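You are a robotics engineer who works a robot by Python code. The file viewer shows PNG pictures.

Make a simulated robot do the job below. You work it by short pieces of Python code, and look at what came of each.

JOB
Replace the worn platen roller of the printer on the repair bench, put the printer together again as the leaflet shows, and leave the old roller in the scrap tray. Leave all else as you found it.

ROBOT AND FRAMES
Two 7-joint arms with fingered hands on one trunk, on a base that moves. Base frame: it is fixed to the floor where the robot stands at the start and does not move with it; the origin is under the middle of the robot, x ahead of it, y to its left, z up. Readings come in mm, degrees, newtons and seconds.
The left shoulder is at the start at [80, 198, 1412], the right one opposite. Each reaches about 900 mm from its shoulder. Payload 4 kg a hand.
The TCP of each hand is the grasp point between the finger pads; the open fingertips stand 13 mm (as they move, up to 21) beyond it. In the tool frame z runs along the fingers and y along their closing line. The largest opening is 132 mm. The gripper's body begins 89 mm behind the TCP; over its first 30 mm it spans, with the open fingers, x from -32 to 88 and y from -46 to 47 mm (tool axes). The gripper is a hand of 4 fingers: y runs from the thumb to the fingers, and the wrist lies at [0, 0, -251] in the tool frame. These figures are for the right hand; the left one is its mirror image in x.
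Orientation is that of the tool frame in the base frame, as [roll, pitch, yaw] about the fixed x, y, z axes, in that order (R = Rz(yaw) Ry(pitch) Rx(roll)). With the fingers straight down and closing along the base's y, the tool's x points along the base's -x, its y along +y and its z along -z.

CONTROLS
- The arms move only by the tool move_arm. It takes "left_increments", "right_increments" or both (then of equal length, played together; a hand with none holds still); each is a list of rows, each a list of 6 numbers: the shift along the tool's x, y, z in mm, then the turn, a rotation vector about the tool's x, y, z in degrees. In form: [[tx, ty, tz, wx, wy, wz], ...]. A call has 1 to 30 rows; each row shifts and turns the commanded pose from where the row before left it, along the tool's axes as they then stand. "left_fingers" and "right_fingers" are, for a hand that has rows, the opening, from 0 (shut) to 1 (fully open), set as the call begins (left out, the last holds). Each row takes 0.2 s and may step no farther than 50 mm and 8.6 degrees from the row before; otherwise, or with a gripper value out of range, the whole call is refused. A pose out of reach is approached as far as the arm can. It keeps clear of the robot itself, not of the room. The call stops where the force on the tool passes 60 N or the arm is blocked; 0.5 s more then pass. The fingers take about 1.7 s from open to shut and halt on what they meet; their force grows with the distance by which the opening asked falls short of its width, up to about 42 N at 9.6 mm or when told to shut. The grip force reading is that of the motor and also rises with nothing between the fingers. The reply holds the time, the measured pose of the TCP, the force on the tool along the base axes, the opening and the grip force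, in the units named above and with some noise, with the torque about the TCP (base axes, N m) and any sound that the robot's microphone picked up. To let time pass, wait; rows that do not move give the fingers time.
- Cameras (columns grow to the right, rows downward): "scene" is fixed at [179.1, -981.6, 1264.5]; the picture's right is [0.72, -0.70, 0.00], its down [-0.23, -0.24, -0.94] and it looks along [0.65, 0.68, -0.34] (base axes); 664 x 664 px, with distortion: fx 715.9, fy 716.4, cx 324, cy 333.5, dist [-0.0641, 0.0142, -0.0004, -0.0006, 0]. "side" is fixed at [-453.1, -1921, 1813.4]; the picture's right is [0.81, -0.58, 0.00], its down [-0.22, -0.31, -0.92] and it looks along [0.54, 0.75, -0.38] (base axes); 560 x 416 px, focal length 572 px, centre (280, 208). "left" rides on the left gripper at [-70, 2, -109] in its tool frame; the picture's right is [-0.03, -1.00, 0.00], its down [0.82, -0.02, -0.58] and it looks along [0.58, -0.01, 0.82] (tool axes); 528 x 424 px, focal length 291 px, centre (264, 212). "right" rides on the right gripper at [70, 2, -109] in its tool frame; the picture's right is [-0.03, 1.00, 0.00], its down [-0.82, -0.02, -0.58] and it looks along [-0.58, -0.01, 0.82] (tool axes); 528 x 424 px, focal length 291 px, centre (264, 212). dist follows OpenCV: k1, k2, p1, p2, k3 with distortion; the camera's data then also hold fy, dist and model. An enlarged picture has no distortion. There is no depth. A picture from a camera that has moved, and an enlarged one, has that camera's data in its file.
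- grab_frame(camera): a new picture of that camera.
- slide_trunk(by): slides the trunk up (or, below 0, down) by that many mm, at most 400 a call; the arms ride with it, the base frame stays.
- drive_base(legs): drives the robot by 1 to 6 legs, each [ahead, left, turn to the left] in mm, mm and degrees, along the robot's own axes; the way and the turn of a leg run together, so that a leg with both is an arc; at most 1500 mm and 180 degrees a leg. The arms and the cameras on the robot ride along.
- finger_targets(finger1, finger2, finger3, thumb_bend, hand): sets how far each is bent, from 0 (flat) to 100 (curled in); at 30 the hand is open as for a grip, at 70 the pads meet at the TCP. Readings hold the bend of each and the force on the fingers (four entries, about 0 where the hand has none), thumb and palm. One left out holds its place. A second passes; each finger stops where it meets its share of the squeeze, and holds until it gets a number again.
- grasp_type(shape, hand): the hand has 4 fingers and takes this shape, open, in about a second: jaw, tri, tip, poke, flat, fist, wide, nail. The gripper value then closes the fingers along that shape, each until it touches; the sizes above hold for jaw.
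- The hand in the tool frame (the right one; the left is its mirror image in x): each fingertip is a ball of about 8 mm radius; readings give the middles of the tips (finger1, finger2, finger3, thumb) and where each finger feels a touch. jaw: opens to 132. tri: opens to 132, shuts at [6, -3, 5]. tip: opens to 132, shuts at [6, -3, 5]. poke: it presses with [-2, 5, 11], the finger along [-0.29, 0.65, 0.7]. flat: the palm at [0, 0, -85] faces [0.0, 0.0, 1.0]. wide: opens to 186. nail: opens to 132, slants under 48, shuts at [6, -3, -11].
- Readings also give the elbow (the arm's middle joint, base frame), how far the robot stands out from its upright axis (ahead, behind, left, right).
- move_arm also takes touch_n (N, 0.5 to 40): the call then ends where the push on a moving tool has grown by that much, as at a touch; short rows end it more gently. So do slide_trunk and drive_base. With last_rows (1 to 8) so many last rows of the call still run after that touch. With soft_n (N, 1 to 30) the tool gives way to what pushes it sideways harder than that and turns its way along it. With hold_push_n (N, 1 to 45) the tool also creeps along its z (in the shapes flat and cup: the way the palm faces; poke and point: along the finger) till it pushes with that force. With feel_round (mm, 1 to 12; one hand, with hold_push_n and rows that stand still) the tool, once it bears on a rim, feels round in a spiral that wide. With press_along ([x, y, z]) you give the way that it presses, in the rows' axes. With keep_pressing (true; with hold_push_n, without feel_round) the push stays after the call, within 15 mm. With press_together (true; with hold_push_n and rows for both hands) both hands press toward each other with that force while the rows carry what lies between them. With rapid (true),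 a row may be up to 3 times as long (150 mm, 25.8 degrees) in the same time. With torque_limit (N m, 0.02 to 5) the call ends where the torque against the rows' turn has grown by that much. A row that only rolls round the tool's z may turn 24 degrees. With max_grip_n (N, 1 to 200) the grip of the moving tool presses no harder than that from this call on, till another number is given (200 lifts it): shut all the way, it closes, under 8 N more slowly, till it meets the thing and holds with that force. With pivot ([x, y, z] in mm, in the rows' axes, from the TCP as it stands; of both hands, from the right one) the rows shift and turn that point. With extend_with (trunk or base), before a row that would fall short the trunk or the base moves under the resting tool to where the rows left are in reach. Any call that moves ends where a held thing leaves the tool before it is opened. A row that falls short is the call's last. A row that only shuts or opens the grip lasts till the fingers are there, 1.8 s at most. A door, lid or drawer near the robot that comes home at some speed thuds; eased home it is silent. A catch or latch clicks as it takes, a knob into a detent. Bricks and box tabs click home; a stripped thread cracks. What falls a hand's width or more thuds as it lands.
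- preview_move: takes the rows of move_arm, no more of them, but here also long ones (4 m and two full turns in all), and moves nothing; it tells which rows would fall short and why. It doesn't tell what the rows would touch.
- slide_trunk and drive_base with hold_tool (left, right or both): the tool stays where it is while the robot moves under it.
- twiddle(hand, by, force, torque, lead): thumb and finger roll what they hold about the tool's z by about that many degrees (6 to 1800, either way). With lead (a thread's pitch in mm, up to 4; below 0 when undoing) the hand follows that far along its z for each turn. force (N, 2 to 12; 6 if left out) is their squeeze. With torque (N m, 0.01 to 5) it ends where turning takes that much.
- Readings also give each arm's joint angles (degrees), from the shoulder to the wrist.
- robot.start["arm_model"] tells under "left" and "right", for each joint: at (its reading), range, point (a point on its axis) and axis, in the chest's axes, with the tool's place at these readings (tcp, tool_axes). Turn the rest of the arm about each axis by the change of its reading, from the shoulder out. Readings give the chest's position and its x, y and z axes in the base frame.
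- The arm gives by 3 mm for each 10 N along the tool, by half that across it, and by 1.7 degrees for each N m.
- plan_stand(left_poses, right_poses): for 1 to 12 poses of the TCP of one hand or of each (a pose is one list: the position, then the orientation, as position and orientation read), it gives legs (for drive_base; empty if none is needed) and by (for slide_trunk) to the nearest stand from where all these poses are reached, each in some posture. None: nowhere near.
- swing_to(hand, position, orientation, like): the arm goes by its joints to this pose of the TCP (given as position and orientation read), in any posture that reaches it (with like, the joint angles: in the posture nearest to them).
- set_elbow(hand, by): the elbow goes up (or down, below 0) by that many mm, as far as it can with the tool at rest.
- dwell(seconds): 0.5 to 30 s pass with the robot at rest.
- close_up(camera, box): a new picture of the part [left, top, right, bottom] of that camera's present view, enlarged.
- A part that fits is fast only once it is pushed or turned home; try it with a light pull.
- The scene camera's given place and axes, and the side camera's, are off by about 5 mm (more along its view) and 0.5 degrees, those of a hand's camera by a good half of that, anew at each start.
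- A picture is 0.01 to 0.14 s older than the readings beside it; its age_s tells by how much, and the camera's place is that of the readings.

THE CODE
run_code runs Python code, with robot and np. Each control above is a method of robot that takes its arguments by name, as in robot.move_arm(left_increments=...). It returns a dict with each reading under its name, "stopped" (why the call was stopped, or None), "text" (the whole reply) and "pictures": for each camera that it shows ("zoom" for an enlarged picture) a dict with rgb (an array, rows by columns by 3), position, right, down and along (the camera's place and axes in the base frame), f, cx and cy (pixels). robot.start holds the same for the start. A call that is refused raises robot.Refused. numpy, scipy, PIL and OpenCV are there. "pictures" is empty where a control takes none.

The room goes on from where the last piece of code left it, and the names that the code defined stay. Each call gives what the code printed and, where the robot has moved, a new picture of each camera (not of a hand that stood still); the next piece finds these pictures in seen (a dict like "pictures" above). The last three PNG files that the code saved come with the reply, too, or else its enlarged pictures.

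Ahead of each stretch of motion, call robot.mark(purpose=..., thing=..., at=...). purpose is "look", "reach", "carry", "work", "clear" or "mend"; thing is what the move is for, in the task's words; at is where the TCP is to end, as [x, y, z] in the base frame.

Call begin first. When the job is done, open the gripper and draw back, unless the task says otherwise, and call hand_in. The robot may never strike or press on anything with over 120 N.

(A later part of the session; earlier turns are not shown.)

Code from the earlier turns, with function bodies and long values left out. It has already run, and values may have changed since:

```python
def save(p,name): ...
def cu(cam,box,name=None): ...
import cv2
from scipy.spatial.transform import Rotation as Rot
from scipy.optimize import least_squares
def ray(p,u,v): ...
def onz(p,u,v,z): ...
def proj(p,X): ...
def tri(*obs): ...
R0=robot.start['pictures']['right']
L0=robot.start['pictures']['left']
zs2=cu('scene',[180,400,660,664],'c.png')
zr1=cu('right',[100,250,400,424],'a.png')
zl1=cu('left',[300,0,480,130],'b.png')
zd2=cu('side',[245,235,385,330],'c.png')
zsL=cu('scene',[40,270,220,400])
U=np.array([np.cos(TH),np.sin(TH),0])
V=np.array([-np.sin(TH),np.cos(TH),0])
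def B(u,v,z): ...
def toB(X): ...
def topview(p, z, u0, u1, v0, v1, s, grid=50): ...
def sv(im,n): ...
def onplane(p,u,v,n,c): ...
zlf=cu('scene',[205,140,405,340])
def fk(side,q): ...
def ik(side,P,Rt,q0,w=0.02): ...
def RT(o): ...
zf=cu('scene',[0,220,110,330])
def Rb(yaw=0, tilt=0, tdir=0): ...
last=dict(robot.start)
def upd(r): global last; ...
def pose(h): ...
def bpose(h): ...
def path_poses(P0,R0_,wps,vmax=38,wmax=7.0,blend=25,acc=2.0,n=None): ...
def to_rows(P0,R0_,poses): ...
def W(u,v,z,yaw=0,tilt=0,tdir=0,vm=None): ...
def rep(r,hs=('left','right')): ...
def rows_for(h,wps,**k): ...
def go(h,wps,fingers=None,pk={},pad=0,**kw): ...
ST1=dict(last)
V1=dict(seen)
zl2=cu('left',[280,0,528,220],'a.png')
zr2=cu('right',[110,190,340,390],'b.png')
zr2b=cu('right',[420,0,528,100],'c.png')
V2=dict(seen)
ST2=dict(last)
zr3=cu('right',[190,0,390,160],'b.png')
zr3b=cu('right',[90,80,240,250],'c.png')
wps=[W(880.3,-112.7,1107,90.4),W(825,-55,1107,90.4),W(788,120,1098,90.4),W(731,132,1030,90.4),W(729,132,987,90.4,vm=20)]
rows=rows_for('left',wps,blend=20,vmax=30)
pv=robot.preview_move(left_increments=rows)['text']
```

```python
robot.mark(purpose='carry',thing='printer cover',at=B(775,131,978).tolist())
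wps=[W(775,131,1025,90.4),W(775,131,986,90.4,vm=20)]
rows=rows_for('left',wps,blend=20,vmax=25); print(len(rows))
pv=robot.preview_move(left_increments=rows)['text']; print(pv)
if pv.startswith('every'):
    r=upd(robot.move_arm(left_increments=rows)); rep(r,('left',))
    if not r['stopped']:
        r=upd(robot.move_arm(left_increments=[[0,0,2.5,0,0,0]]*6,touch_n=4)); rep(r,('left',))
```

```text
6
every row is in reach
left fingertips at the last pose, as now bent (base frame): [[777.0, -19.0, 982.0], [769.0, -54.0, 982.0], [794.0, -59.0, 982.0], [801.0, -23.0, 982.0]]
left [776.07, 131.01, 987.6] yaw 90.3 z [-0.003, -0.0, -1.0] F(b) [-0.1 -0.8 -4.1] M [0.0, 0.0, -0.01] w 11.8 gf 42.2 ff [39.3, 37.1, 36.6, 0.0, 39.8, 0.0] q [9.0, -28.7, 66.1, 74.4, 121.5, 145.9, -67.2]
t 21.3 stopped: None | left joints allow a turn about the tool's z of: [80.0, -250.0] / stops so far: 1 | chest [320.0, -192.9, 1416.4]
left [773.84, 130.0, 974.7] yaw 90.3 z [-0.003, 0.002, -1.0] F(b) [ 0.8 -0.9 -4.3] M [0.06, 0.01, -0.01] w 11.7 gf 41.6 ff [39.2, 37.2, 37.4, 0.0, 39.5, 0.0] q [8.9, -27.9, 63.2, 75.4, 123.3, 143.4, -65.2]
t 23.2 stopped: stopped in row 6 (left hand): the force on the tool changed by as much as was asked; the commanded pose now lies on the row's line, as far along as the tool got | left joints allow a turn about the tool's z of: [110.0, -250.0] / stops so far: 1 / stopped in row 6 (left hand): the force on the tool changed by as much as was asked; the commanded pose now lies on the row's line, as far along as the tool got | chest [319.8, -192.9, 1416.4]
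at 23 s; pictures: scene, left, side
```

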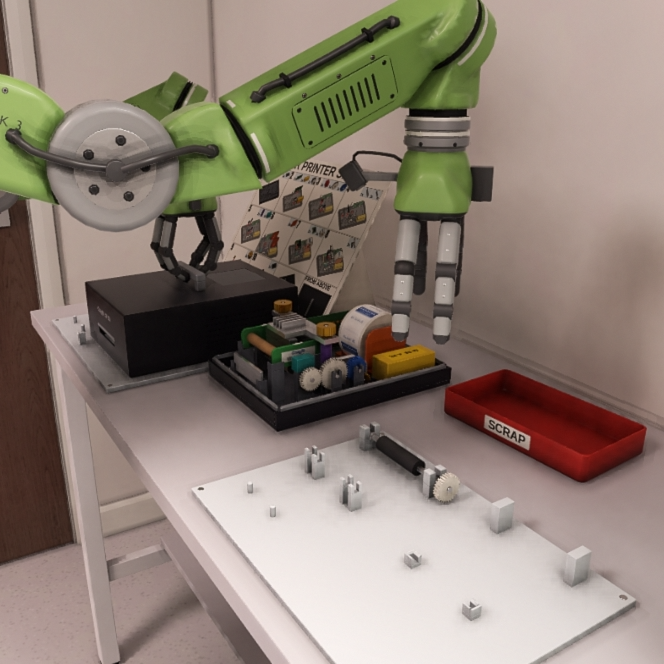

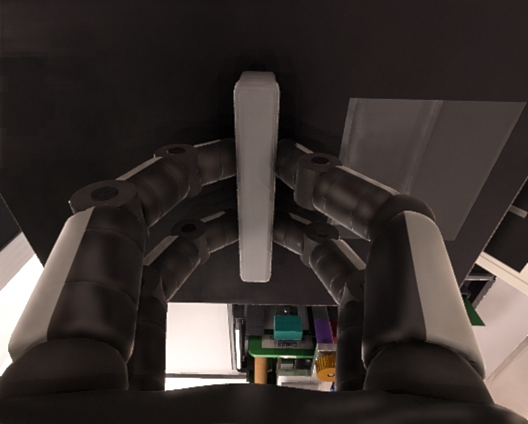

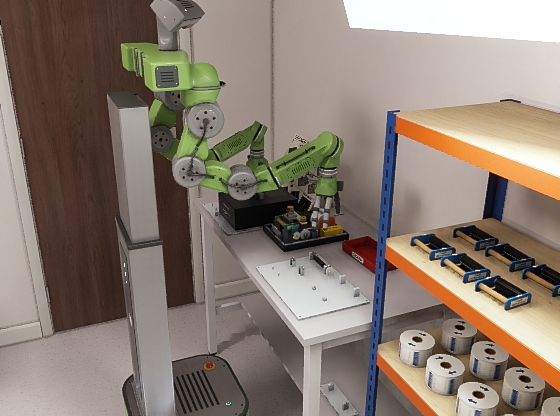

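```python
COVER_PARK=pose('left'); V5=dict(seen)
robot.mark(purpose='clear',thing='printer cover',at=B(815,115,1035).tolist())
p,R_=pose('left'); b=toB(p)
p1=p+np.array([0,0,-0.8])
rows=[[0,0,0.8,0,0,0],[0]*6,[0]*6]+to_rows(p1,R_,path_poses(p1,R_,[W(b[0],b[1],1010,90.3),W(815,115,1035,90.3)],vmax=18))
r=upd(robot.move_arm(left_increments=rows,left_fingers=1.0)); rep(r,('left',))
```

```text
left [815.84, 114.97, 1033.0] yaw 90.3 z [0.004, -0.003, -1.0] F(b) [ 0.4  0.4 -0.2] M [-0.03, -0.03, 0.01] w 131.6 gf 0.1 ff [0.0, 0.1, 0.1, 0.1, 0.1, 0.0] q [5.8, -22.5, 74.7, 61.5, 118.7, 149.6, -66.9]
t 27.8 stopped: None | left joints allow a turn about the tool's z of: [110.0, -250.0] / stops so far: 1 | chest [318.2, -194.0, 1426.4]
at 28 s; pictures: scene, left, side
```

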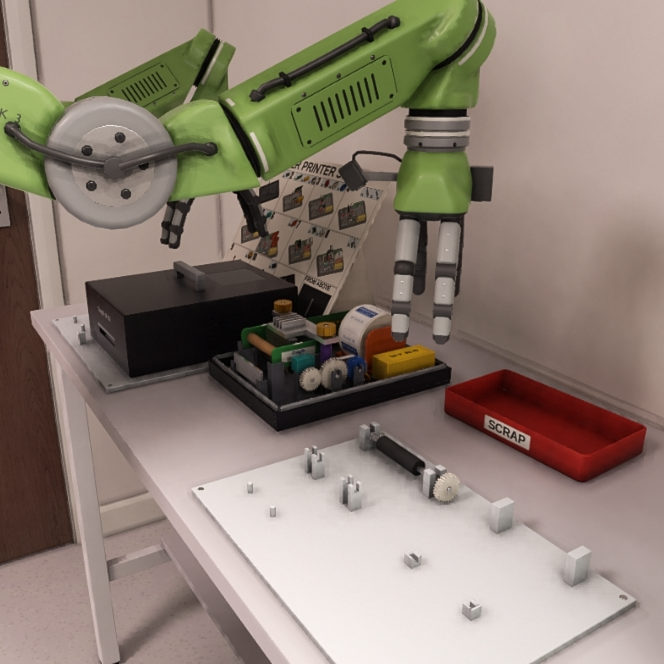

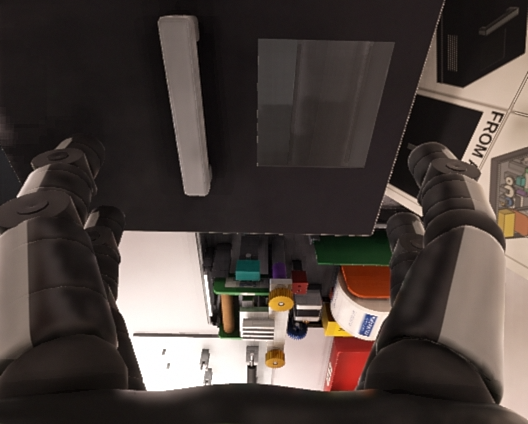

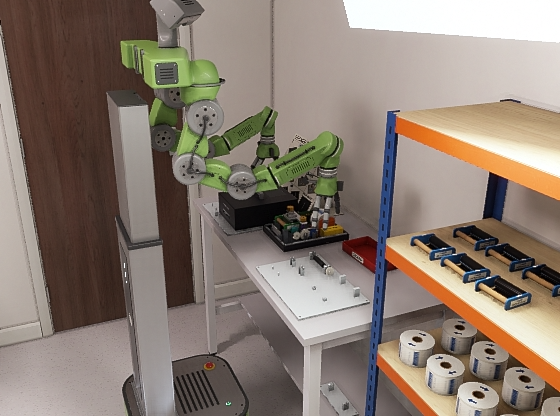

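```python
V6=dict(seen)
zs6=cu('scene',[225,285,395,415],'a.png')
zl6=cu('left',[160,230,380,400],'b.png')
zs6b=cu('scene',[275,260,355,330],'c.png')
```

```text
at 28 s; pictures: a.png, b.png, c.png
```

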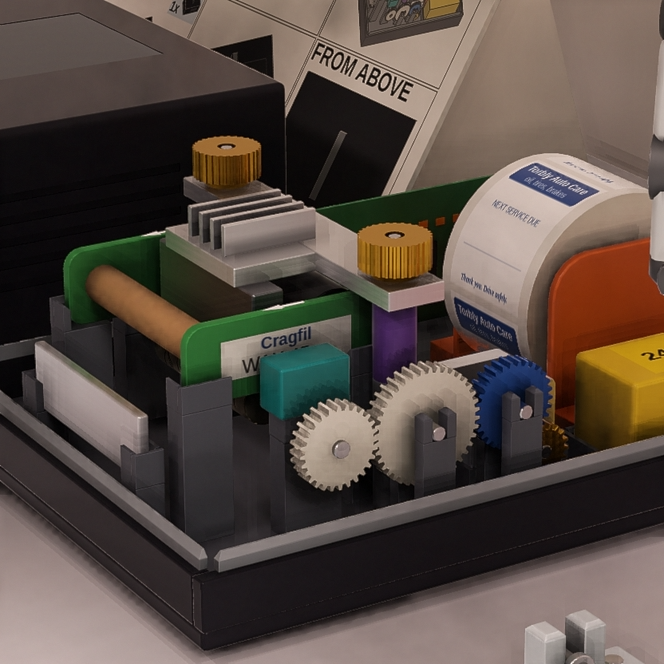

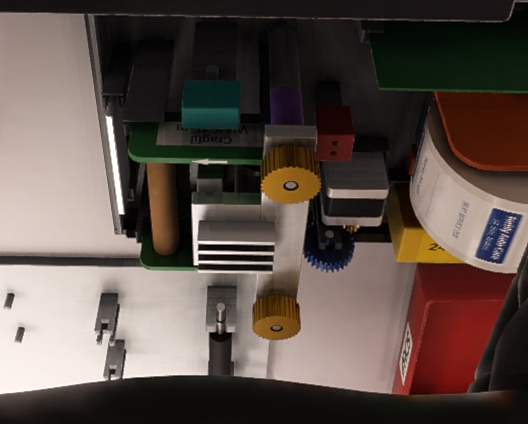

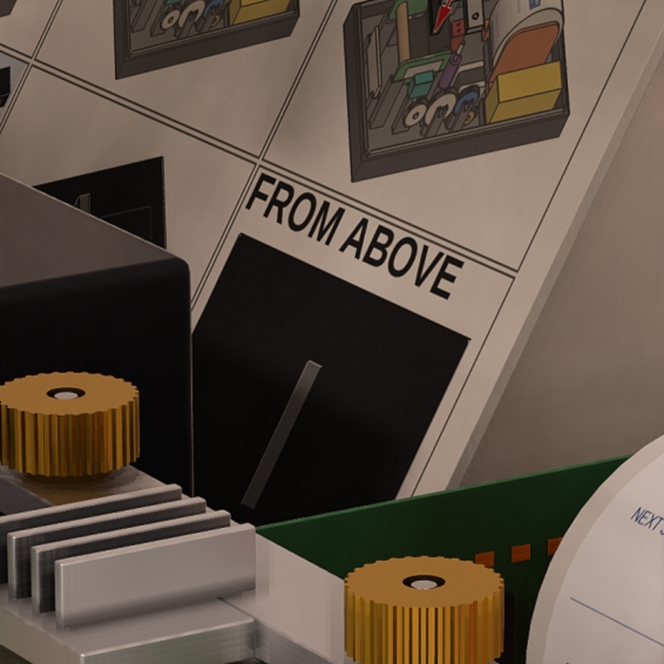

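```python
zs6a=cu('scene',[235,290,345,400],'a.png')
zl6a=cu('left',[200,240,310,330],'b.png')
zl6b=cu('left',[205,295,315,385],'c.png')
```

```text
at 28 s; pictures: a.png, b.png, c.png
```

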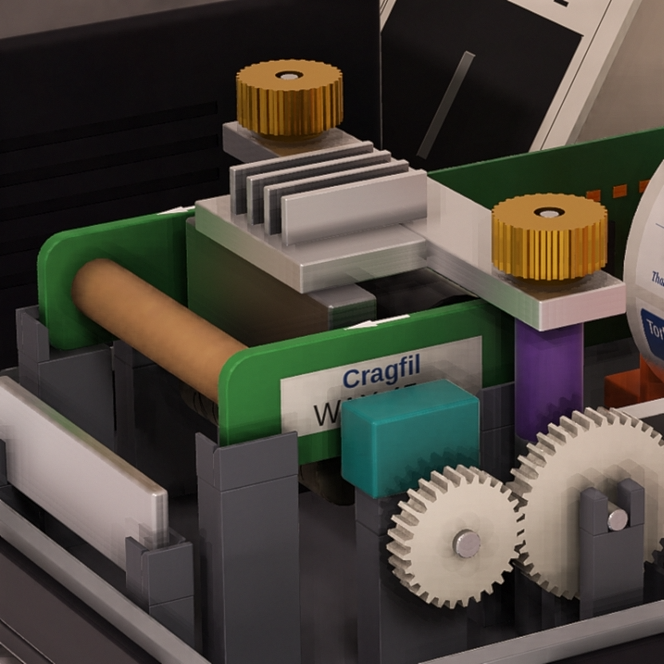

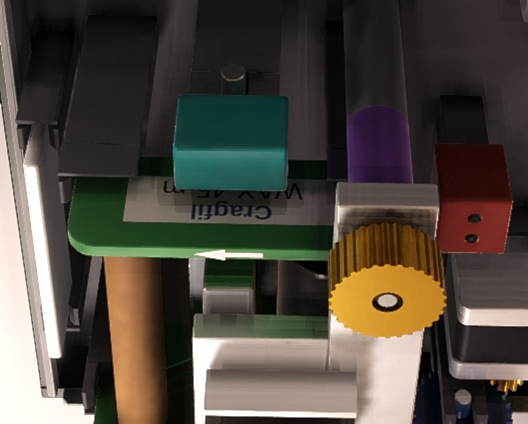

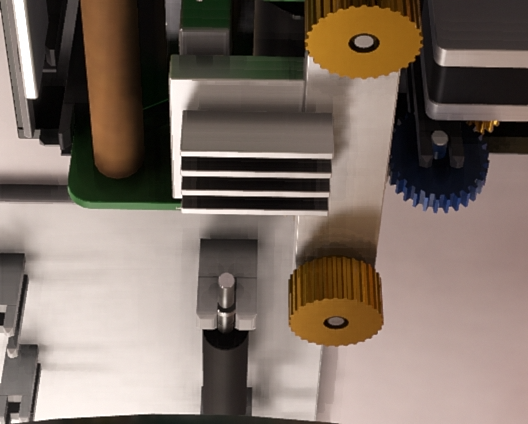

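```python
def T(*o):
    X,e=tri(*o); return toB(X),e
print('nut L',T((zs6a,289,76),(zl6a,387,301)))
print('nut R',T((zs6a,549,212.5),(zl6b,336.5,322)))
print('bar L front corner top',T((zs6a,223,124),(zl6a,336,204)))
print('plate L front corner top',T((zs6a,196,202),(zl6a,194,335)))
print('fin1 front top',T((zs6a,231,166),(zl6b,182,153)))
print('fin4 rear top',T((zs6a,426,172),(zl6b,328,214)))
print('arrow L tip',T((zs6a,157,212),(zl6a,192,255)))
```

```text
nut L (array([844.6, -56.9, 962. ]), [4.1, 4.1])
nut R (array([ 845.1, -173.3,  961.4]), [4.1, 4.1])
bar L front corner top (array([833.7, -42.7, 948.3]), [4.2, 4.2])
plate L front corner top (array([802.8, -88.7, 947.8]), [3.9, 3.9])
fin1 front top (array([ 805.8, -101.2,  959.3]), [3.7, 3.7])
fin4 rear top (array([ 840.8, -127.7,  958.6]), [4.2, 4.2])
arrow L tip (array([802.2, -69.7, 940.1]), [3.9, 3.9])
at 28 s; pictures: none, as the robot has not moved
```

```python
robot.mark(purpose='reach',thing='right thumb nut',at=B(845,-173,960).tolist())
wps=[W(835,-165,1025,90)]
rows=rows_for('right',wps,wmax=14); print(len(rows), np.abs(np.array(rows)).max(0))
try:
    pv=robot.preview_move(right_increments=rows)['text']; print(pv)
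except Exception as e: print(e)
rows=rows_for('right',wps,wmax=8.3); print(len(rows))
pv=robot.preview_move(right_increments=rows)['text']; print(pv)
if pv.startswith('every'):
    r=upd(robot.move_arm(right_increments=rows)); rep(r,('right',))
```

```text
12 [21.6 23.6  2.7  0.   0.  13.5]
every row is in reach
right fingertips at the last pose, as now bent (base frame): [[704.0, -342.0, 1021.0], [712.0, -307.0, 1021.0], [856.0, -339.0, 1021.0], [849.0, -374.0, 1021.0]]
19
every row is in reach
right fingertips at the last pose, as now bent (base frame): [[704.0, -342.0, 1021.0], [712.0, -307.0, 1021.0], [856.0, -339.0, 1021.0], [849.0, -374.0, 1021.0]]
right [836.08, -166.14, 1025.7] yaw 90.0 z [-0.0, -0.003, -1.0] F(b) [ 0.5  0.8 -0.1] M [0.0, -0.01, -0.01] w 131.9 gf 0.1 ff [0.0, 0.0, 0.0, 0.0, 0.1, 0.0] q [-20.9, -14.4, 80.5, 38.7, 131.2, 132.4, -27.8]
t 32.7 stopped: None | right joints allow a turn about the tool's z of: [220.0, -150.0] / stops so far: 1 | chest [320.2, -194.0, 1432.2]
at 33 s; pictures: scene, right, side
```

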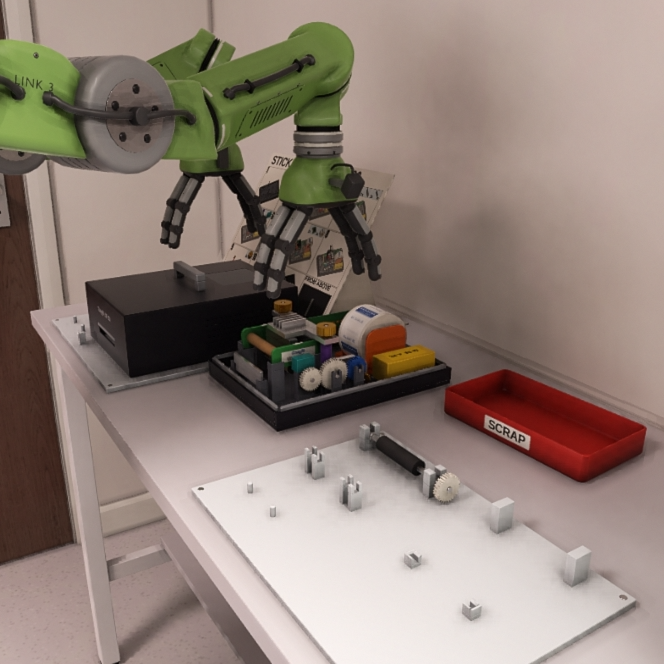

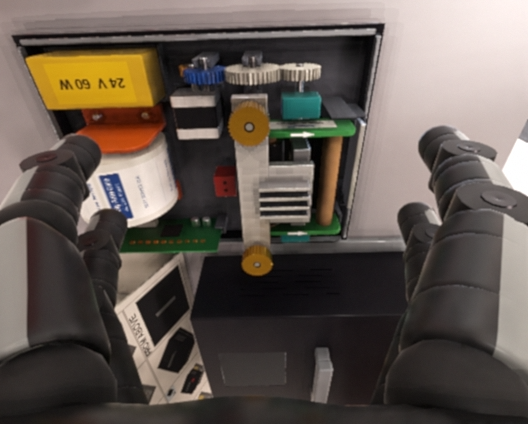

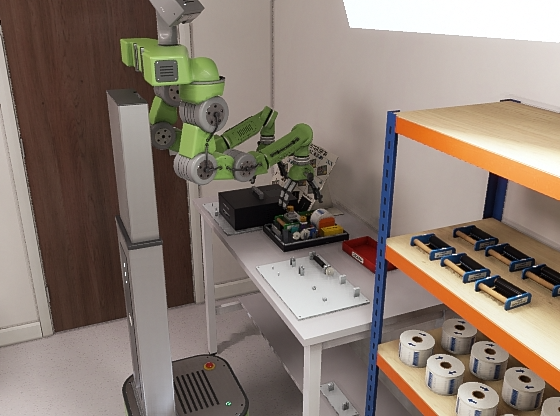

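```python
V7=dict(seen); ST7=dict(last)
zr7a=cu('right',[215,50,365,170],'a.png')
zr7b=cu('right',[215,160,365,280],'b.png')
zs7=cu('scene',[240,200,390,320],'c.png')
```

```text
at 33 s; pictures: a.png, b.png, c.png
```

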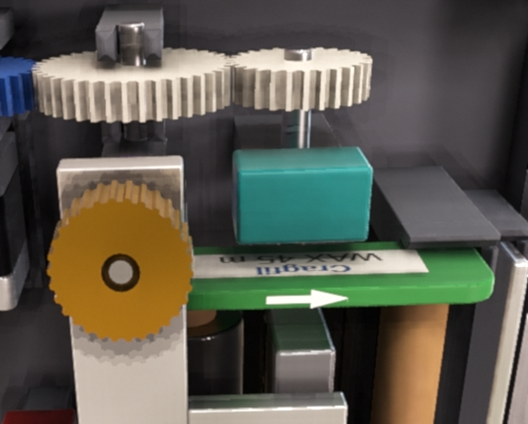

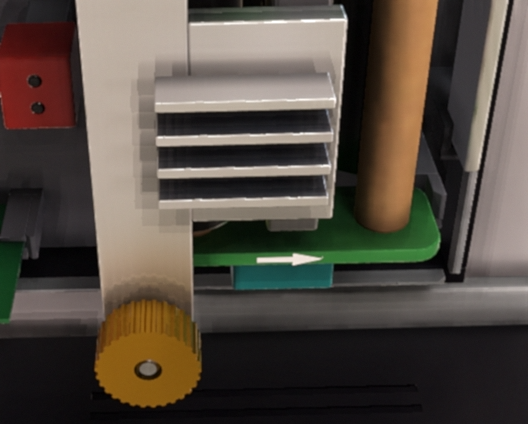

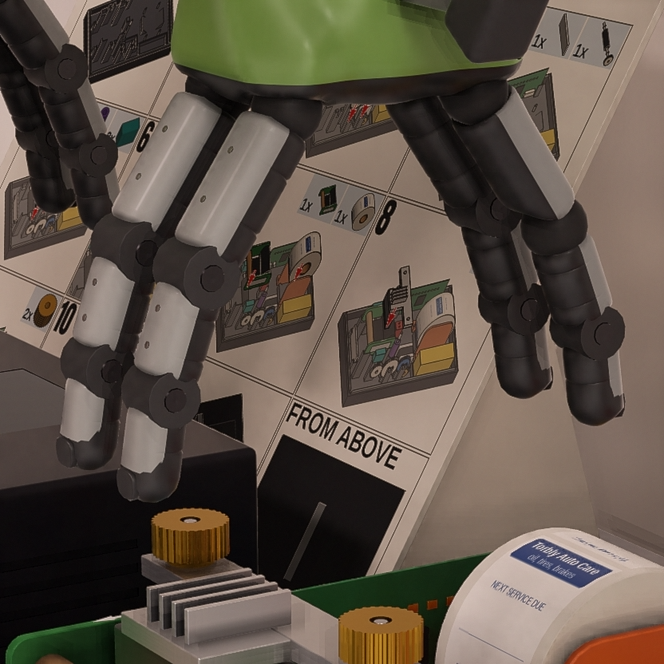

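```python
zr7c=cu('right',[20,110,170,270],'a.png')
zr7d=cu('right',[360,110,510,270],'b.png')
zs7l=cu('scene',[150,170,280,280],'c.png')
```

```text
at 33 s; pictures: a.png, b.png, c.png
```

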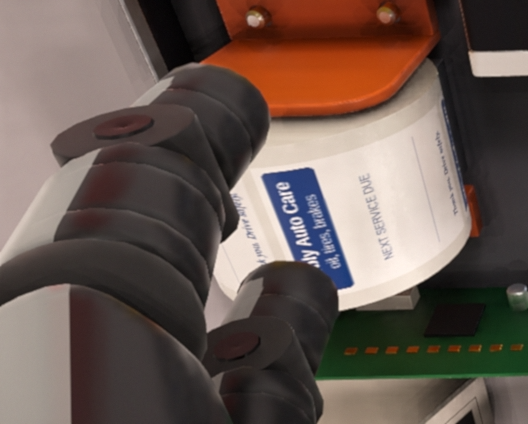

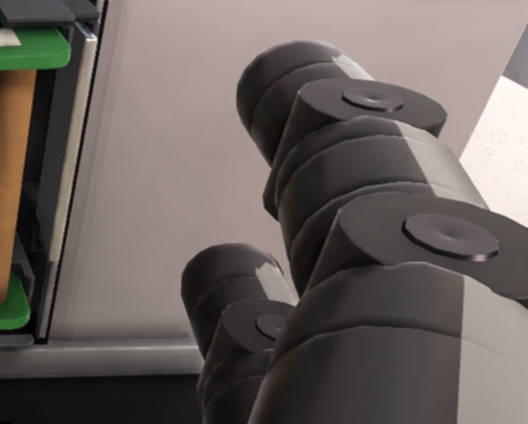

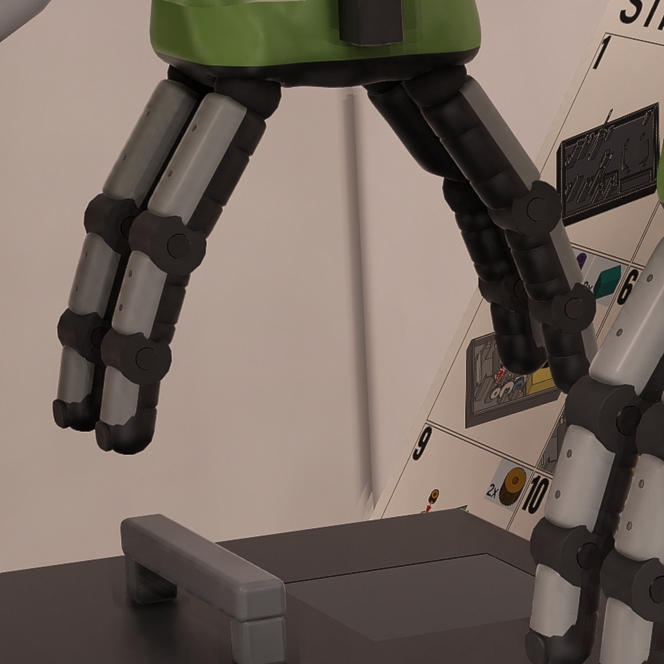

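```python
def ball_edge(p,c3,dirs,rad=8,lo=0.55,hi=1.6,shift=(0,0)):
    g=cv2.GaussianBlur(p['rgb'].astype(np.float32).mean(2),(0,0),1.0)
    c=proj(p,c3)+np.array(shift); r0=rad*p['f']/((c3-p['position'])@p['along'])
    out=[]
    for a in dirs:
        d=np.array([np.cos(np.radians(a)),np.sin(np.radians(a))]); rs=np.arange(lo*r0,hi*r0,0.25)
        xy=(c+rs[:,None]*d).astype(np.float32)
        v=cv2.remap(g,xy[:,0][None],xy[:,1][None],cv2.INTER_LINEAR)[0]
        k=np.argmax(np.gradient(v)); out.append(xy[k])
    return np.array(out)
def tipsW(st,h): return np.array(st[h+'_position'])+np.array(st[h+'_fingertips'])@RT(st[h+'_orientation']).T
ims=[]
BALL=[]
for nm,p,st,h in [('r',V2['right'],ST2,'right'),('r',R0,robot.start,'right'),('l',L0,robot.start,'left'),('l',V1['left'],ST1,'left')]:
    im=cv2.resize(p['rgb'],None,fx=2,fy=2,interpolation=cv2.INTER_CUBIC)
    for t in tipsW(st,h):
        c=proj(p,t)
        wide=st[h+'_width']>100
        if c[0]<264: dirs=np.arange(-90,21,10) if wide else np.arange(-100,41,10)
        else: dirs=np.arange(160,271,10) if wide else np.arange(140,281,10)
        e=ball_edge(p,t,dirs,lo=0.4,hi=1.8)
        BALL.append((h,p,t,e))
        for q in e: cv2.circle(im,tuple(int(round(2*a+0.5)) for a in q),1,(0,255,255),-1)
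        cv2.circle(im,tuple(int(round(2*a+0.5)) for a in c),2,(255,0,0),-1)
    ims.append(im[220:520])
sv(np.vstack(ims),'a.png')
ze=cu('scene',[340,400,460,520],'b.png')
```

```text
at 33 s; pictures: a.png, b.png
```

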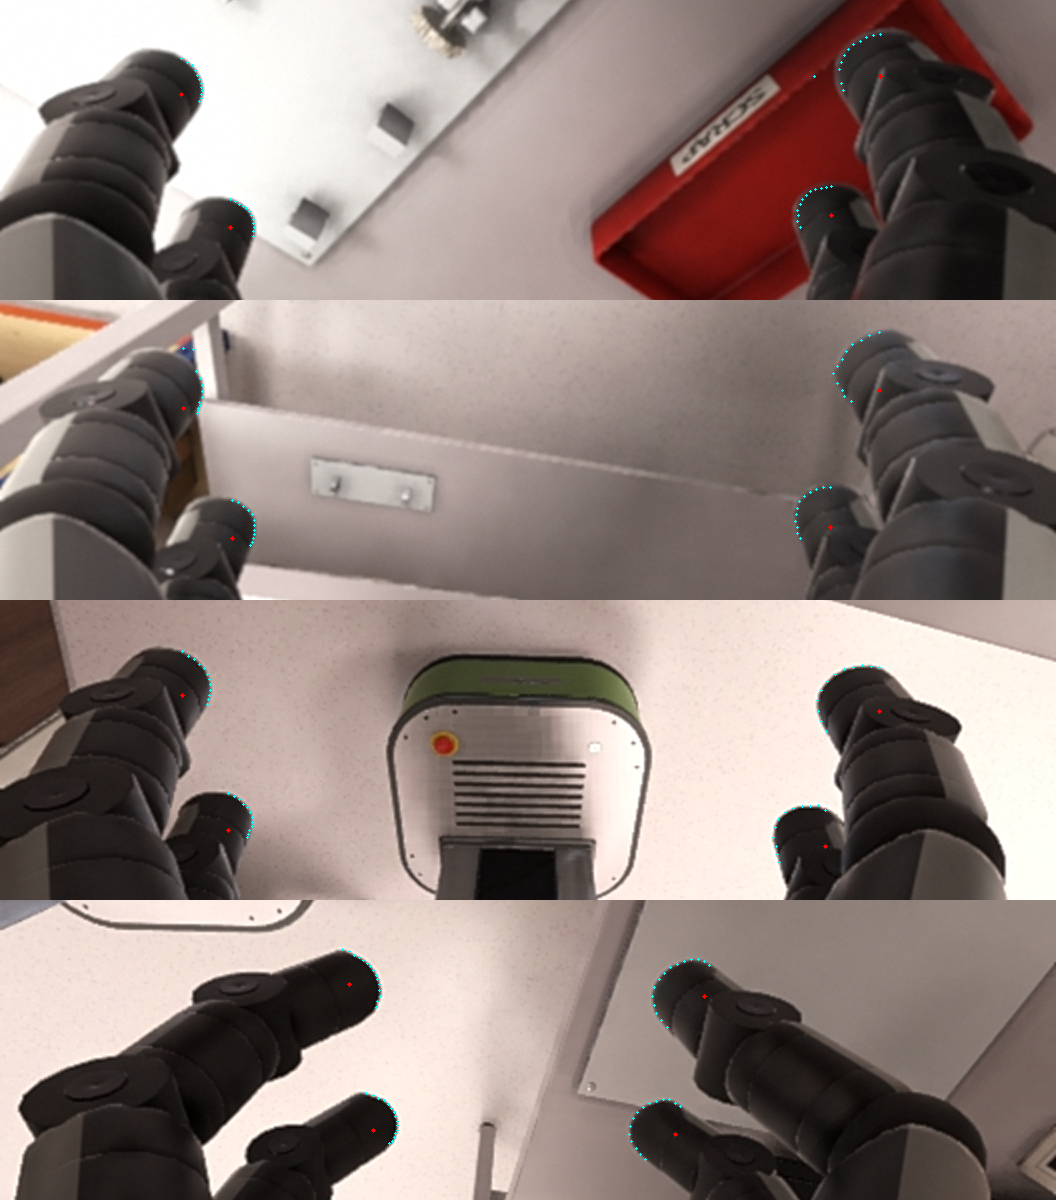

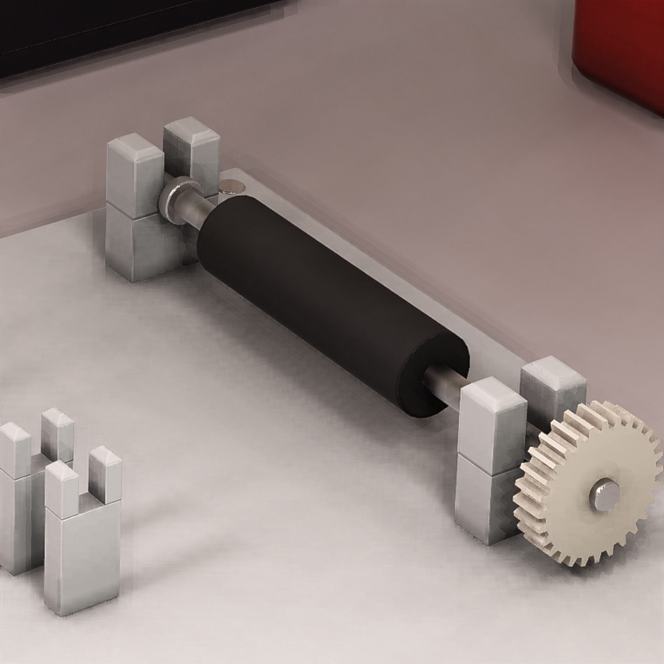

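```python
def corr(p,c):
    Rc=np.stack([p['right'],p['down'],p['along']],1)
    Rn=Rc@Rot.from_rotvec(np.radians(c[3:6])).as_matrix()
    q=dict(p);q['position']=np.array(p['position'])+Rc@np.array(c[:3]);q['right'],q['down'],q['along']=Rn.T
    return q
PTS={
'nutL':[('scene',zs6a,289,76),('left',zl6a,387,301),('left',zl6b,364,42),('right',zr7b,148,369)],
'nutR':[('scene',zs6a,549,212.5),('left',zl6b,336.5,322),('right',zr7a,120.5,272)],
'arrL':[('scene',zs6a,157,212),('left',zl6a,192,255),('right',zr7b,322,259)],
'arrR':[('scene',zs6a,345,327),('right',zr7a,347,298)],
'sNL':[('right',zr1,195,193),('scene',zs2,30,398),('side',zd2,54,146),('right',zr2,259,46)],
'sFL':[('right',zr1,175,344),('right',zr2,448,248.5),('right',zr3,459,41),('scene',ze,232,186.5),('side',zd2,291,98)],
'sFR':[('right',zr3b,234.5,392),('scene',zs2,609.5,550),('side',zd2,486,281)],
'sL':[('left',zl1,297.5,199),('scene',zsL,260,515),('left',zl2,80.5,392),('right',zr2b,380,201)],
}
# fingertip centres seen by the scene camera
tr=tipsW(ST7,'right'); tl=tipsW(robot.start,'left'); tl7=tipsW(ST7,'left')
print([proj(zs7,t) for t in tr],[proj(zf,t) for t in tl],[proj(zs7l,t) for t in tl7])
def nomtips(st,h):
    t=np.array(st[h+'_fingertips']); n=np.sign(t)*np.array([18,st[h+'_width']/2+8,5]); n[:,2]=5
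    return np.array(st[h+'_position'])+n@RT(st[h+'_orientation']).T
tr=nomtips(ST7,'right'); tl=nomtips(robot.start,'left'); tl7=nomtips(ST7,'left')
SB=[]
def near(p,ts,px): return ts[np.argmin([np.linalg.norm(proj(p,t)-px-np.array([-20,10])) for t in ts])]
for p,ts,px in [(zs7,tr,(88,443)),(zs7,tr,(152,473)),(zs7,tr,(523,372)),(zs7,tr,(596,397)),(zf,tl,(54,339)),(zf,tl,(199,315)),(zf,tl,(309,464)),(zf,tl,(464,433)),(zs7l,tl7,(129,429)),(zs7l,tl7,(521,351))]:
    SB.append((p,near(p,ts,np.array(px)),px))
BALL2=[]
for (h,p,t,e),st in zip(BALL,[ST2]*4+[robot.start]*8+[ST1]*4):
    ts=nomtips(st,h); BALL2.append((h,p,ts[np.argmin(np.linalg.norm(ts-t,axis=1))],e))
cams=['scene','side','left','right']
def solveBA(PTS,verbose=True,wball=0.5):
    names=list(PTS)
    X0=np.array([tri(*[(o[1],o[2],o[3]) for o in PTS[n]])[0] for n in names])
    def res(x,parts=False):
        C={c:x[6*i:6*i+6] for i,c in enumerate(cams)};rad=x[24];X=x[25:].reshape(-1,3);out=[];det={}
        for n,Xn in zip(names,X):
            for c,p,u,v in PTS[n]:
                o,d=ray(corr(p,C[c]),u,v);e=np.cross(Xn-o,d);D=np.linalg.norm(Xn-o)
                sig=np.hypot(0.25,D*(0.0012 if c in('left','right') else 0.0004)) if c!='side' else 1.0
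                out+=list(e/sig);det.setdefault(n,[]).append(round(float(np.linalg.norm(e)),2))
        for p,t,px in SB:
            o,d=ray(corr(p,C['scene']),*px);e=np.cross(t-o,d);out+=list(e/1.0);det.setdefault('SB',[]).append(round(float(np.linalg.norm(e)),2))
        for h,p,t,e in BALL2:
            q=corr(p,C[h]);ee=[]
            for u,v in e:
                o,d=ray(q,u,v);ee.append(np.linalg.norm(np.cross(t-o,d))-rad)
            out+=list(np.array(ee)/1.0*wball*2);det.setdefault('ball',[]).append(round(float(np.median(ee)),2))
        for c in cams:
            s=np.array([5,5,10,.5,.5,.5]) if c in('scene','side') else np.array([2.5,2.5,4,.3,.3,.3])
            out+=list(C[c]/s)
        out.append((rad-8.5)/1.0)
        return det if parts else np.array(out)
    s=least_squares(res,np.r_[np.zeros(24),8.5,X0.ravel()],loss='soft_l1')
    C={c:s.x[6*i:6*i+6] for i,c in enumerate(cams)}
    P={n:toB(X) for n,X in zip(names,s.x[25:].reshape(-1,3))}
    if verbose:
        for c in cams: print(c,np.round(C[c],2).tolist())
        print('rad',s.x[24]); det=res(s.x,True)
        for n in det: print(n,P.get(n),det[n])
    return C,P
CAL,PB=solveBA(PTS)
```

```text
[array([130.9, 485.4]), array([ 71.2, 456.5]), array([509.9, 386.4]), array([574.8, 412.5])] [array([170.7, 329.5]), array([ 27.6, 353.6]), array([281. , 475.6]), array([436.2, 449.2])] [array([ 67.1, 423.7]), array([103.5, 444.8]), array([555.5, 386.7]), array([502.5, 367.8])]
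scene [-3.93, 1.59, -1.9, -0.15, -0.09, 0.05]
side [1.24, -2.13, -4.04, 0.22, 0.0, -0.17]
left [3.85, 1.09, -2.24, 0.17, -0.3, 0.44]
right [1.34, 1.0, 3.91, -0.23, 0.1, -0.01]
rad 7.940074861249899
nutL [842.6 -56.5 960.5] [0.43, 0.33, 0.46, 0.46]
nutR [ 842.7 -172.5  959.9] [0.33, 0.23, 0.09]
arrL [799.5 -70.4 938. ] [0.09, 0.44, 0.36]
arrR [ 799.7 -158.8  937.8] [0.27, 0.16]
sNL [ 610.6 -298.   857. ] [0.35, 0.15, 0.45, 0.22]
sFL [ 845.4 -298.1  857. ] [0.76, 0.56, 0.14, 0.16, 0.59]
sFR [ 846.  -642.5  856.4] [0.19, 0.01, 0.6]
sL [604.8  18.1 857.8] [0.4, 0.65, 0.21, 0.84]
SB None [0.66, 0.68, 0.77, 0.55, 0.17, 0.75, 0.76, 0.63, 0.49, 1.45]
ball None [-0.37, -0.66, -0.23, -0.31, 1.07, 0.5, 0.36, -0.23, 0.2, -0.2, 0.71, 0.9, 0.32, 0.09, -0.6, -0.7]
at 33 s; pictures: none, as the robot has not moved
```

```python
def CS(p): return corr(p,CAL['scene'])
def CL(p): return corr(p,CAL['left'])
def CR(p): return corr(p,CAL['right'])
def Zp(p,u,v,z): return toB(onz(p,u,v,z))
def Up(p,u,v,c): return toB(onplane(p,u,v,U,c))
def Vp(p,u,v,c): return toB(onplane(p,u,v,V,c))
s=CS(zs6a);la=CL(zl6a);lb=CL(zl6b);ra=CR(zr7a);rb=CR(zr7b)
print('nut edges',Zp(ra,47,272,960),Zp(ra,193,272,960),Zp(ra,120,340,960),Zp(ra,120,203,960))
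print('nut side heights',[T_ for T_ in (Vp(s,607,213,-172.5-6.4),Vp(s,607,260,-172.5-6.4))])
print('bar R front top',T((s,540,303),(ra,184,170)),'R rear top',T((s,624,285),(ra,57,170)),'R front bottom',T((s,540,331),(ra,184,156)))
print('bar L front top',T((s,223,124),(la,336,204)))
print('plate R front top',T((s,302,264),(ra,346,405)),'plate L front',T((s,196,202),(la,194,335),(rb,332,217)))
print('fin R front top',T((s,283,197),(rb,335,105)),'rear',T((s,426,172),(rb,155,109)))
print('cap R top front outer',T((s,376,420),(ra,372,172)),'rear outer',T((s,480,398),(ra,233,172)),'front inner',T((s,342,400),(ra,370,240)))
print('cap R bottom front outer',T((s,376,499),(ra,360,148)))
print('cap L top', T((la,174,189),(rb,333,280)))
print('roller shaft end R',T((s,466,544),(ra,298,50)))
print('cass R plate top front',T((s,250,346),(ra,470,295)))
print('cass R plate outer-front',Vp(s,219,400,-158), Vp(s,228,440,-161))
print('rod ends',Vp(s,95,285,-73),Zp(ra,380,330,925),Zp(ra,445,330,925))
print('elem R top front',T((s,330,307),(ra,333,350)),'rear',T((s,375,295),(ra,276,350)))
```

```text
nut edges [ 855.2 -172.8  960. ] [ 830.2 -172.2  960. ] [ 843.3 -160.2  960. ] [ 842.1 -184.1  960. ]
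nut side heights [array([ 853.8, -178.9,  959.7]), array([ 853.9, -178.9,  948.9])]
bar R front top (array([ 831.8, -185.9,  945.6]), [0.6, 0.6]) R rear top (array([ 853.7, -186. ,  945.4]), [0.0, 0.0]) R front bottom (array([ 831.6, -186.6,  939.5]), [0.4, 0.4])
bar L front top (array([831.8, -42.7, 946.3]), [0.2, 0.2])
plate R front top (array([ 799.8, -139.9,  946.4]), [0.2, 0.2]) plate L front (array([799.9, -89.5, 945.9]), [0.3, 0.6, 0.9])
fin R front top (array([ 802.6, -126.4,  957.5]), [0.3, 0.3]) rear (array([ 838.7, -126.1,  956.8]), [0.6, 0.6])
cap R top front outer (array([ 795. , -179.5,  924.5]), [0.7, 0.7]) rear outer (array([ 821.5, -179.4,  923.7]), [0.1, 0.1]) front inner (array([ 794.2, -166.2,  924.8]), [0.7, 0.7])
cap R bottom front outer (array([ 794.6, -179.8,  906.6]), [0.6, 0.6])
cap L top (array([795.1, -56.9, 930.3]), [0.6, 0.6])
roller shaft end R (array([ 807.1, -197.2,  899.5]), [0.0, 0.0])
cass R plate top front (array([ 776.2, -159.3,  938.5]), [0.5, 0.5])
cass R plate outer-front [ 769.6 -158.   926.9] [ 770.  -161.   918.7]
rod ends [781.9 -73.  924.2] [ 789.9 -146.6  925. ] [ 776.  -146.3  925. ]
elem R top front (array([ 801.9, -148.3,  938.7]), [0.2, 0.2]) rear (array([ 813.3, -148.7,  939.2]), [0.1, 0.1])
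at 33 s; pictures: none, as the robot has not moved
```

```python
r=upd(robot.grasp_type(shape='tip',hand='right')); rep(r,('right',)); print(last['right_fingertips'],last['right_bend'])
```

```text
right [835.18, -166.24, 1028.4] yaw 90.0 z [-0.0, -0.003, -1.0] F(b) [0.1 0.3 0.1] M [-0.02, 0.01, 0.0] w 131.9 gf 0.0 ff [0.0, 0.1, 0.0, 0.0, 0.1, 0.0] q [-20.8, -14.3, 80.8, 38.4, 130.9, 132.8, -28.1]
t 33.6 stopped: None | stops so far: 1 | chest [320.1, -194.0, 1432.2]
[[18.5, 73.9, 4.8], [-17.9, 73.8, 5.4], [-17.8, -74.5, 5.5], [18.0, -73.4, 5.4]] [30.0, 30.0, 30.0, 30.0]
at 34 s; pictures: scene, side
```

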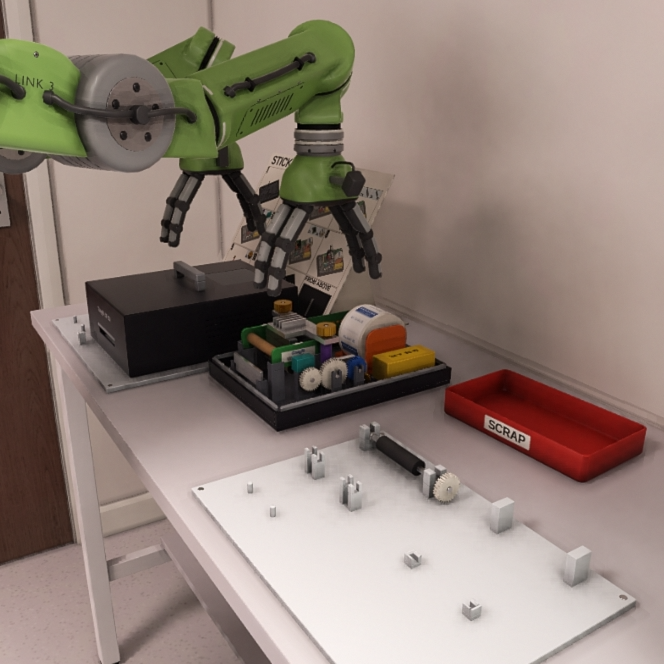

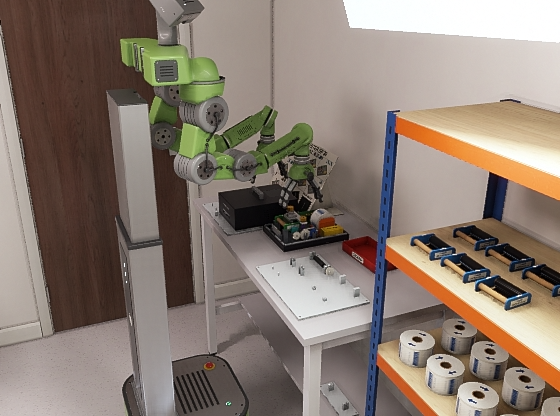

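```python
r=go('right',[W(840,-167,1000,90)],fingers=0.32,pk=dict(n=6)); print(last['right_fingertips'],last['right_bend'])
```

```text
right [840.13, -165.45, 997.4] yaw 90.0 z [0.0, 0.002, -1.0] F(b) [ 0.2 -0.3  0.8] M [-0.02, -0.0, 0.0] w 42.1 gf 0.0 ff [0.0, 0.0, 0.1, 0.1, 0.0, 0.1] q [-20.5, -13.0, 74.9, 40.1, 134.8, 127.4, -24.9]
t 36.0 stopped: None | right joints allow a turn about the tool's z of: [220.0, -150.0] / stops so far: 1 | chest [320.2, -194.1, 1432.2]
[[17.6, 28.8, 5.0], [-18.3, 30.2, 4.5], [-17.9, -29.0, 5.1], [18.0, -29.0, 4.9]] [58.0, 58.0, 58.0, 57.0]
at 36 s; pictures: scene, right, side
```

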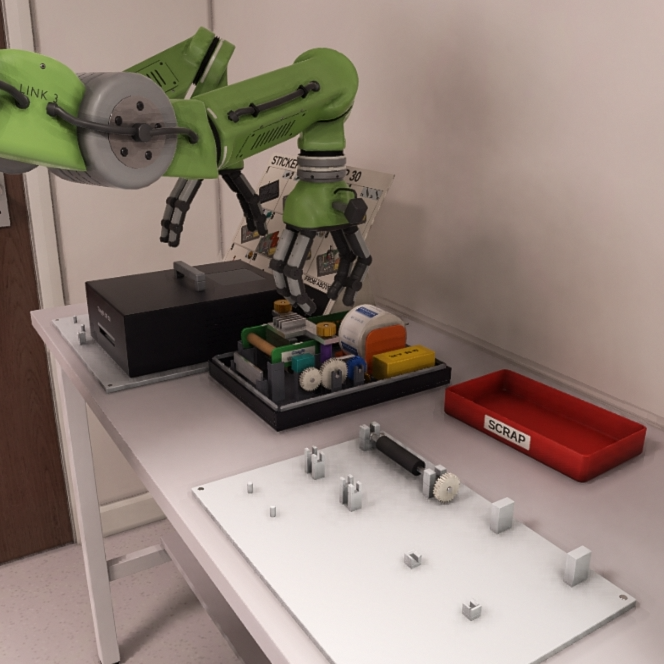

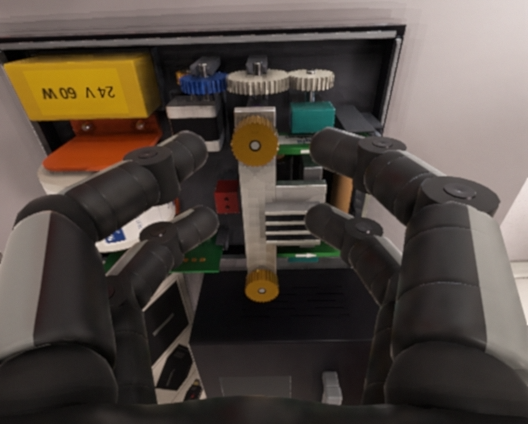

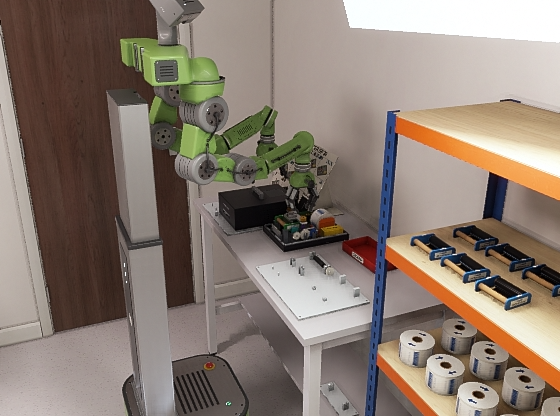

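```python
V8=dict(seen); zr8=cu('right',[200,100,320,200]); zr8b=cu('right',[210,230,320,320])
robot.mark(purpose='reach',thing='right thumb nut',at=B(860.7,-172.5,961).tolist())
r=go('right',[W(860.7,-172.5,985,0),W(860.7,-172.5,975,0,vm=8)],fingers=0.28,pk=dict(wmax=8.3,blend=6)); print(last['right_fingertips'])
```

```text
right [861.06, -172.63, 974.5] yaw -0.1 z [-0.002, 0.002, -1.0] F(b) [-0.5 -0.3  0.2] M [-0.02, 0.03, 0.01] w 37.0 gf 0.0 ff [0.0, 0.1, 0.1, 0.2, 0.0, 0.0] q [-18.7, -2.3, 53.6, 52.7, 132.4, 130.9, 61.3]
t 39.6 stopped: None | right joints allow a turn about the tool's z of: [120.0, -240.0] / stops so far: 1 | chest [320.3, -194.0, 1432.2]
[[17.8, 27.0, 4.5], [-17.9, 27.2, 5.1], [-18.1, -26.3, 5.0], [17.8, -26.5, 4.6]]
at 40 s; pictures: scene, right, side, 083_zoom.png, 084_zoom.png
```

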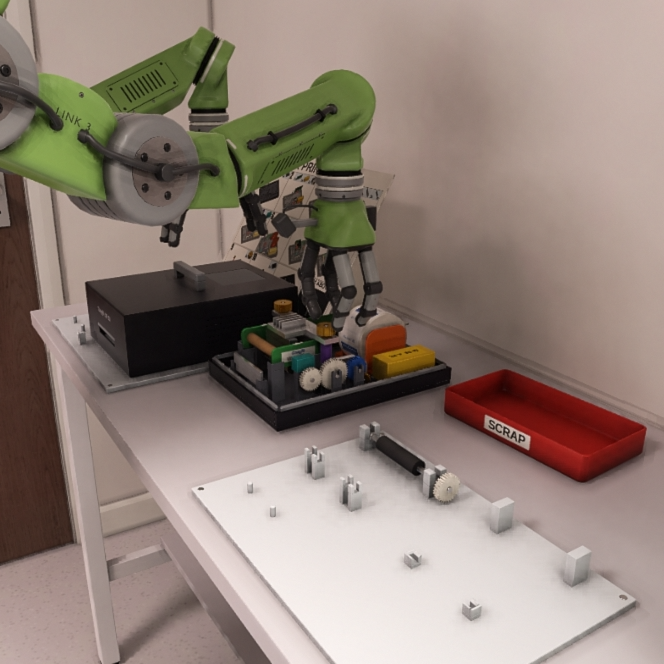

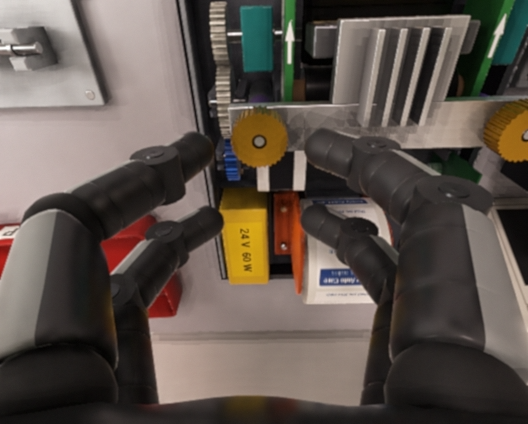

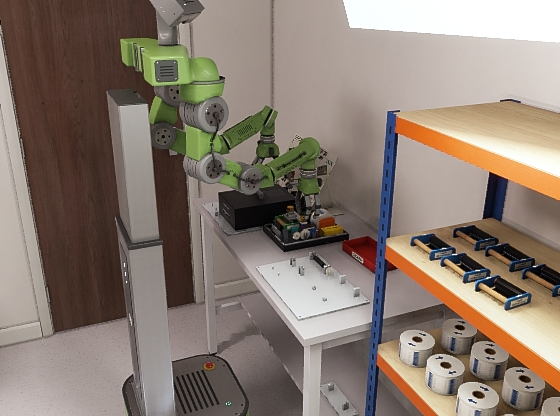

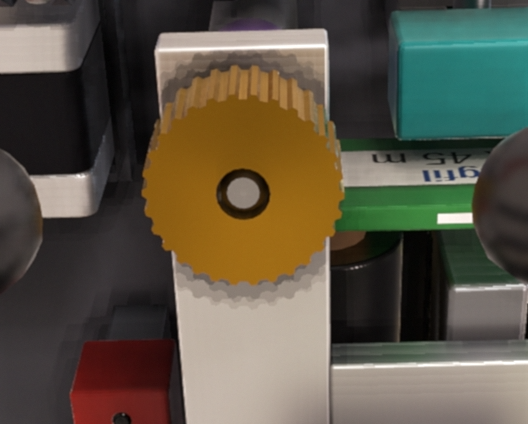

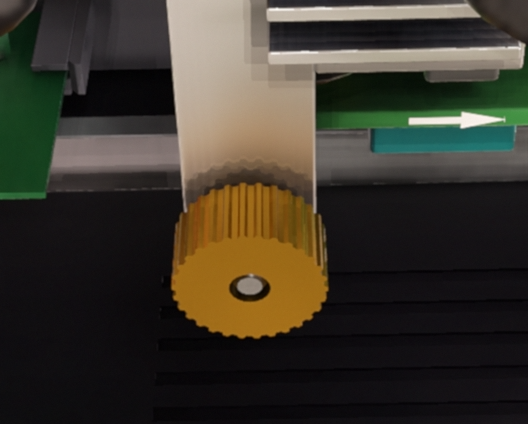

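```python
V9=dict(seen)
zr9=cu('right',[210,100,310,180],'a.png'); zr9b=cu('right',[428,90,528,170],'b.png'); zr9c=cu('right',[0,20,130,120],'c.png')
def blob(p,u,v,r=14):
    g=p['rgb'].astype(float); m=g[...,2]
    y0,x0=int(v-r),int(u-r); w=m[y0:y0+2*r+1,x0:x0+2*r+1]
    t=(np.median(w[r-2:r+3,r-2:r+3])+w.min())/2
    n,lab=cv2.connectedComponents((w>t).astype(np.uint8)); k=lab[r,r]
    ys,xs=np.nonzero(lab==k); return x0+xs.mean(),y0+ys.mean(),len(xs)
print(blob(zr8,243,191,22),blob(zr8b,249,286,16))
```

```text
(np.float64(242.85), np.float64(192.53658536585365), 820) (np.float64(249.4719387755102), np.float64(284.9362244897959), 392)
at 40 s; pictures: a.png, b.png, c.png
```

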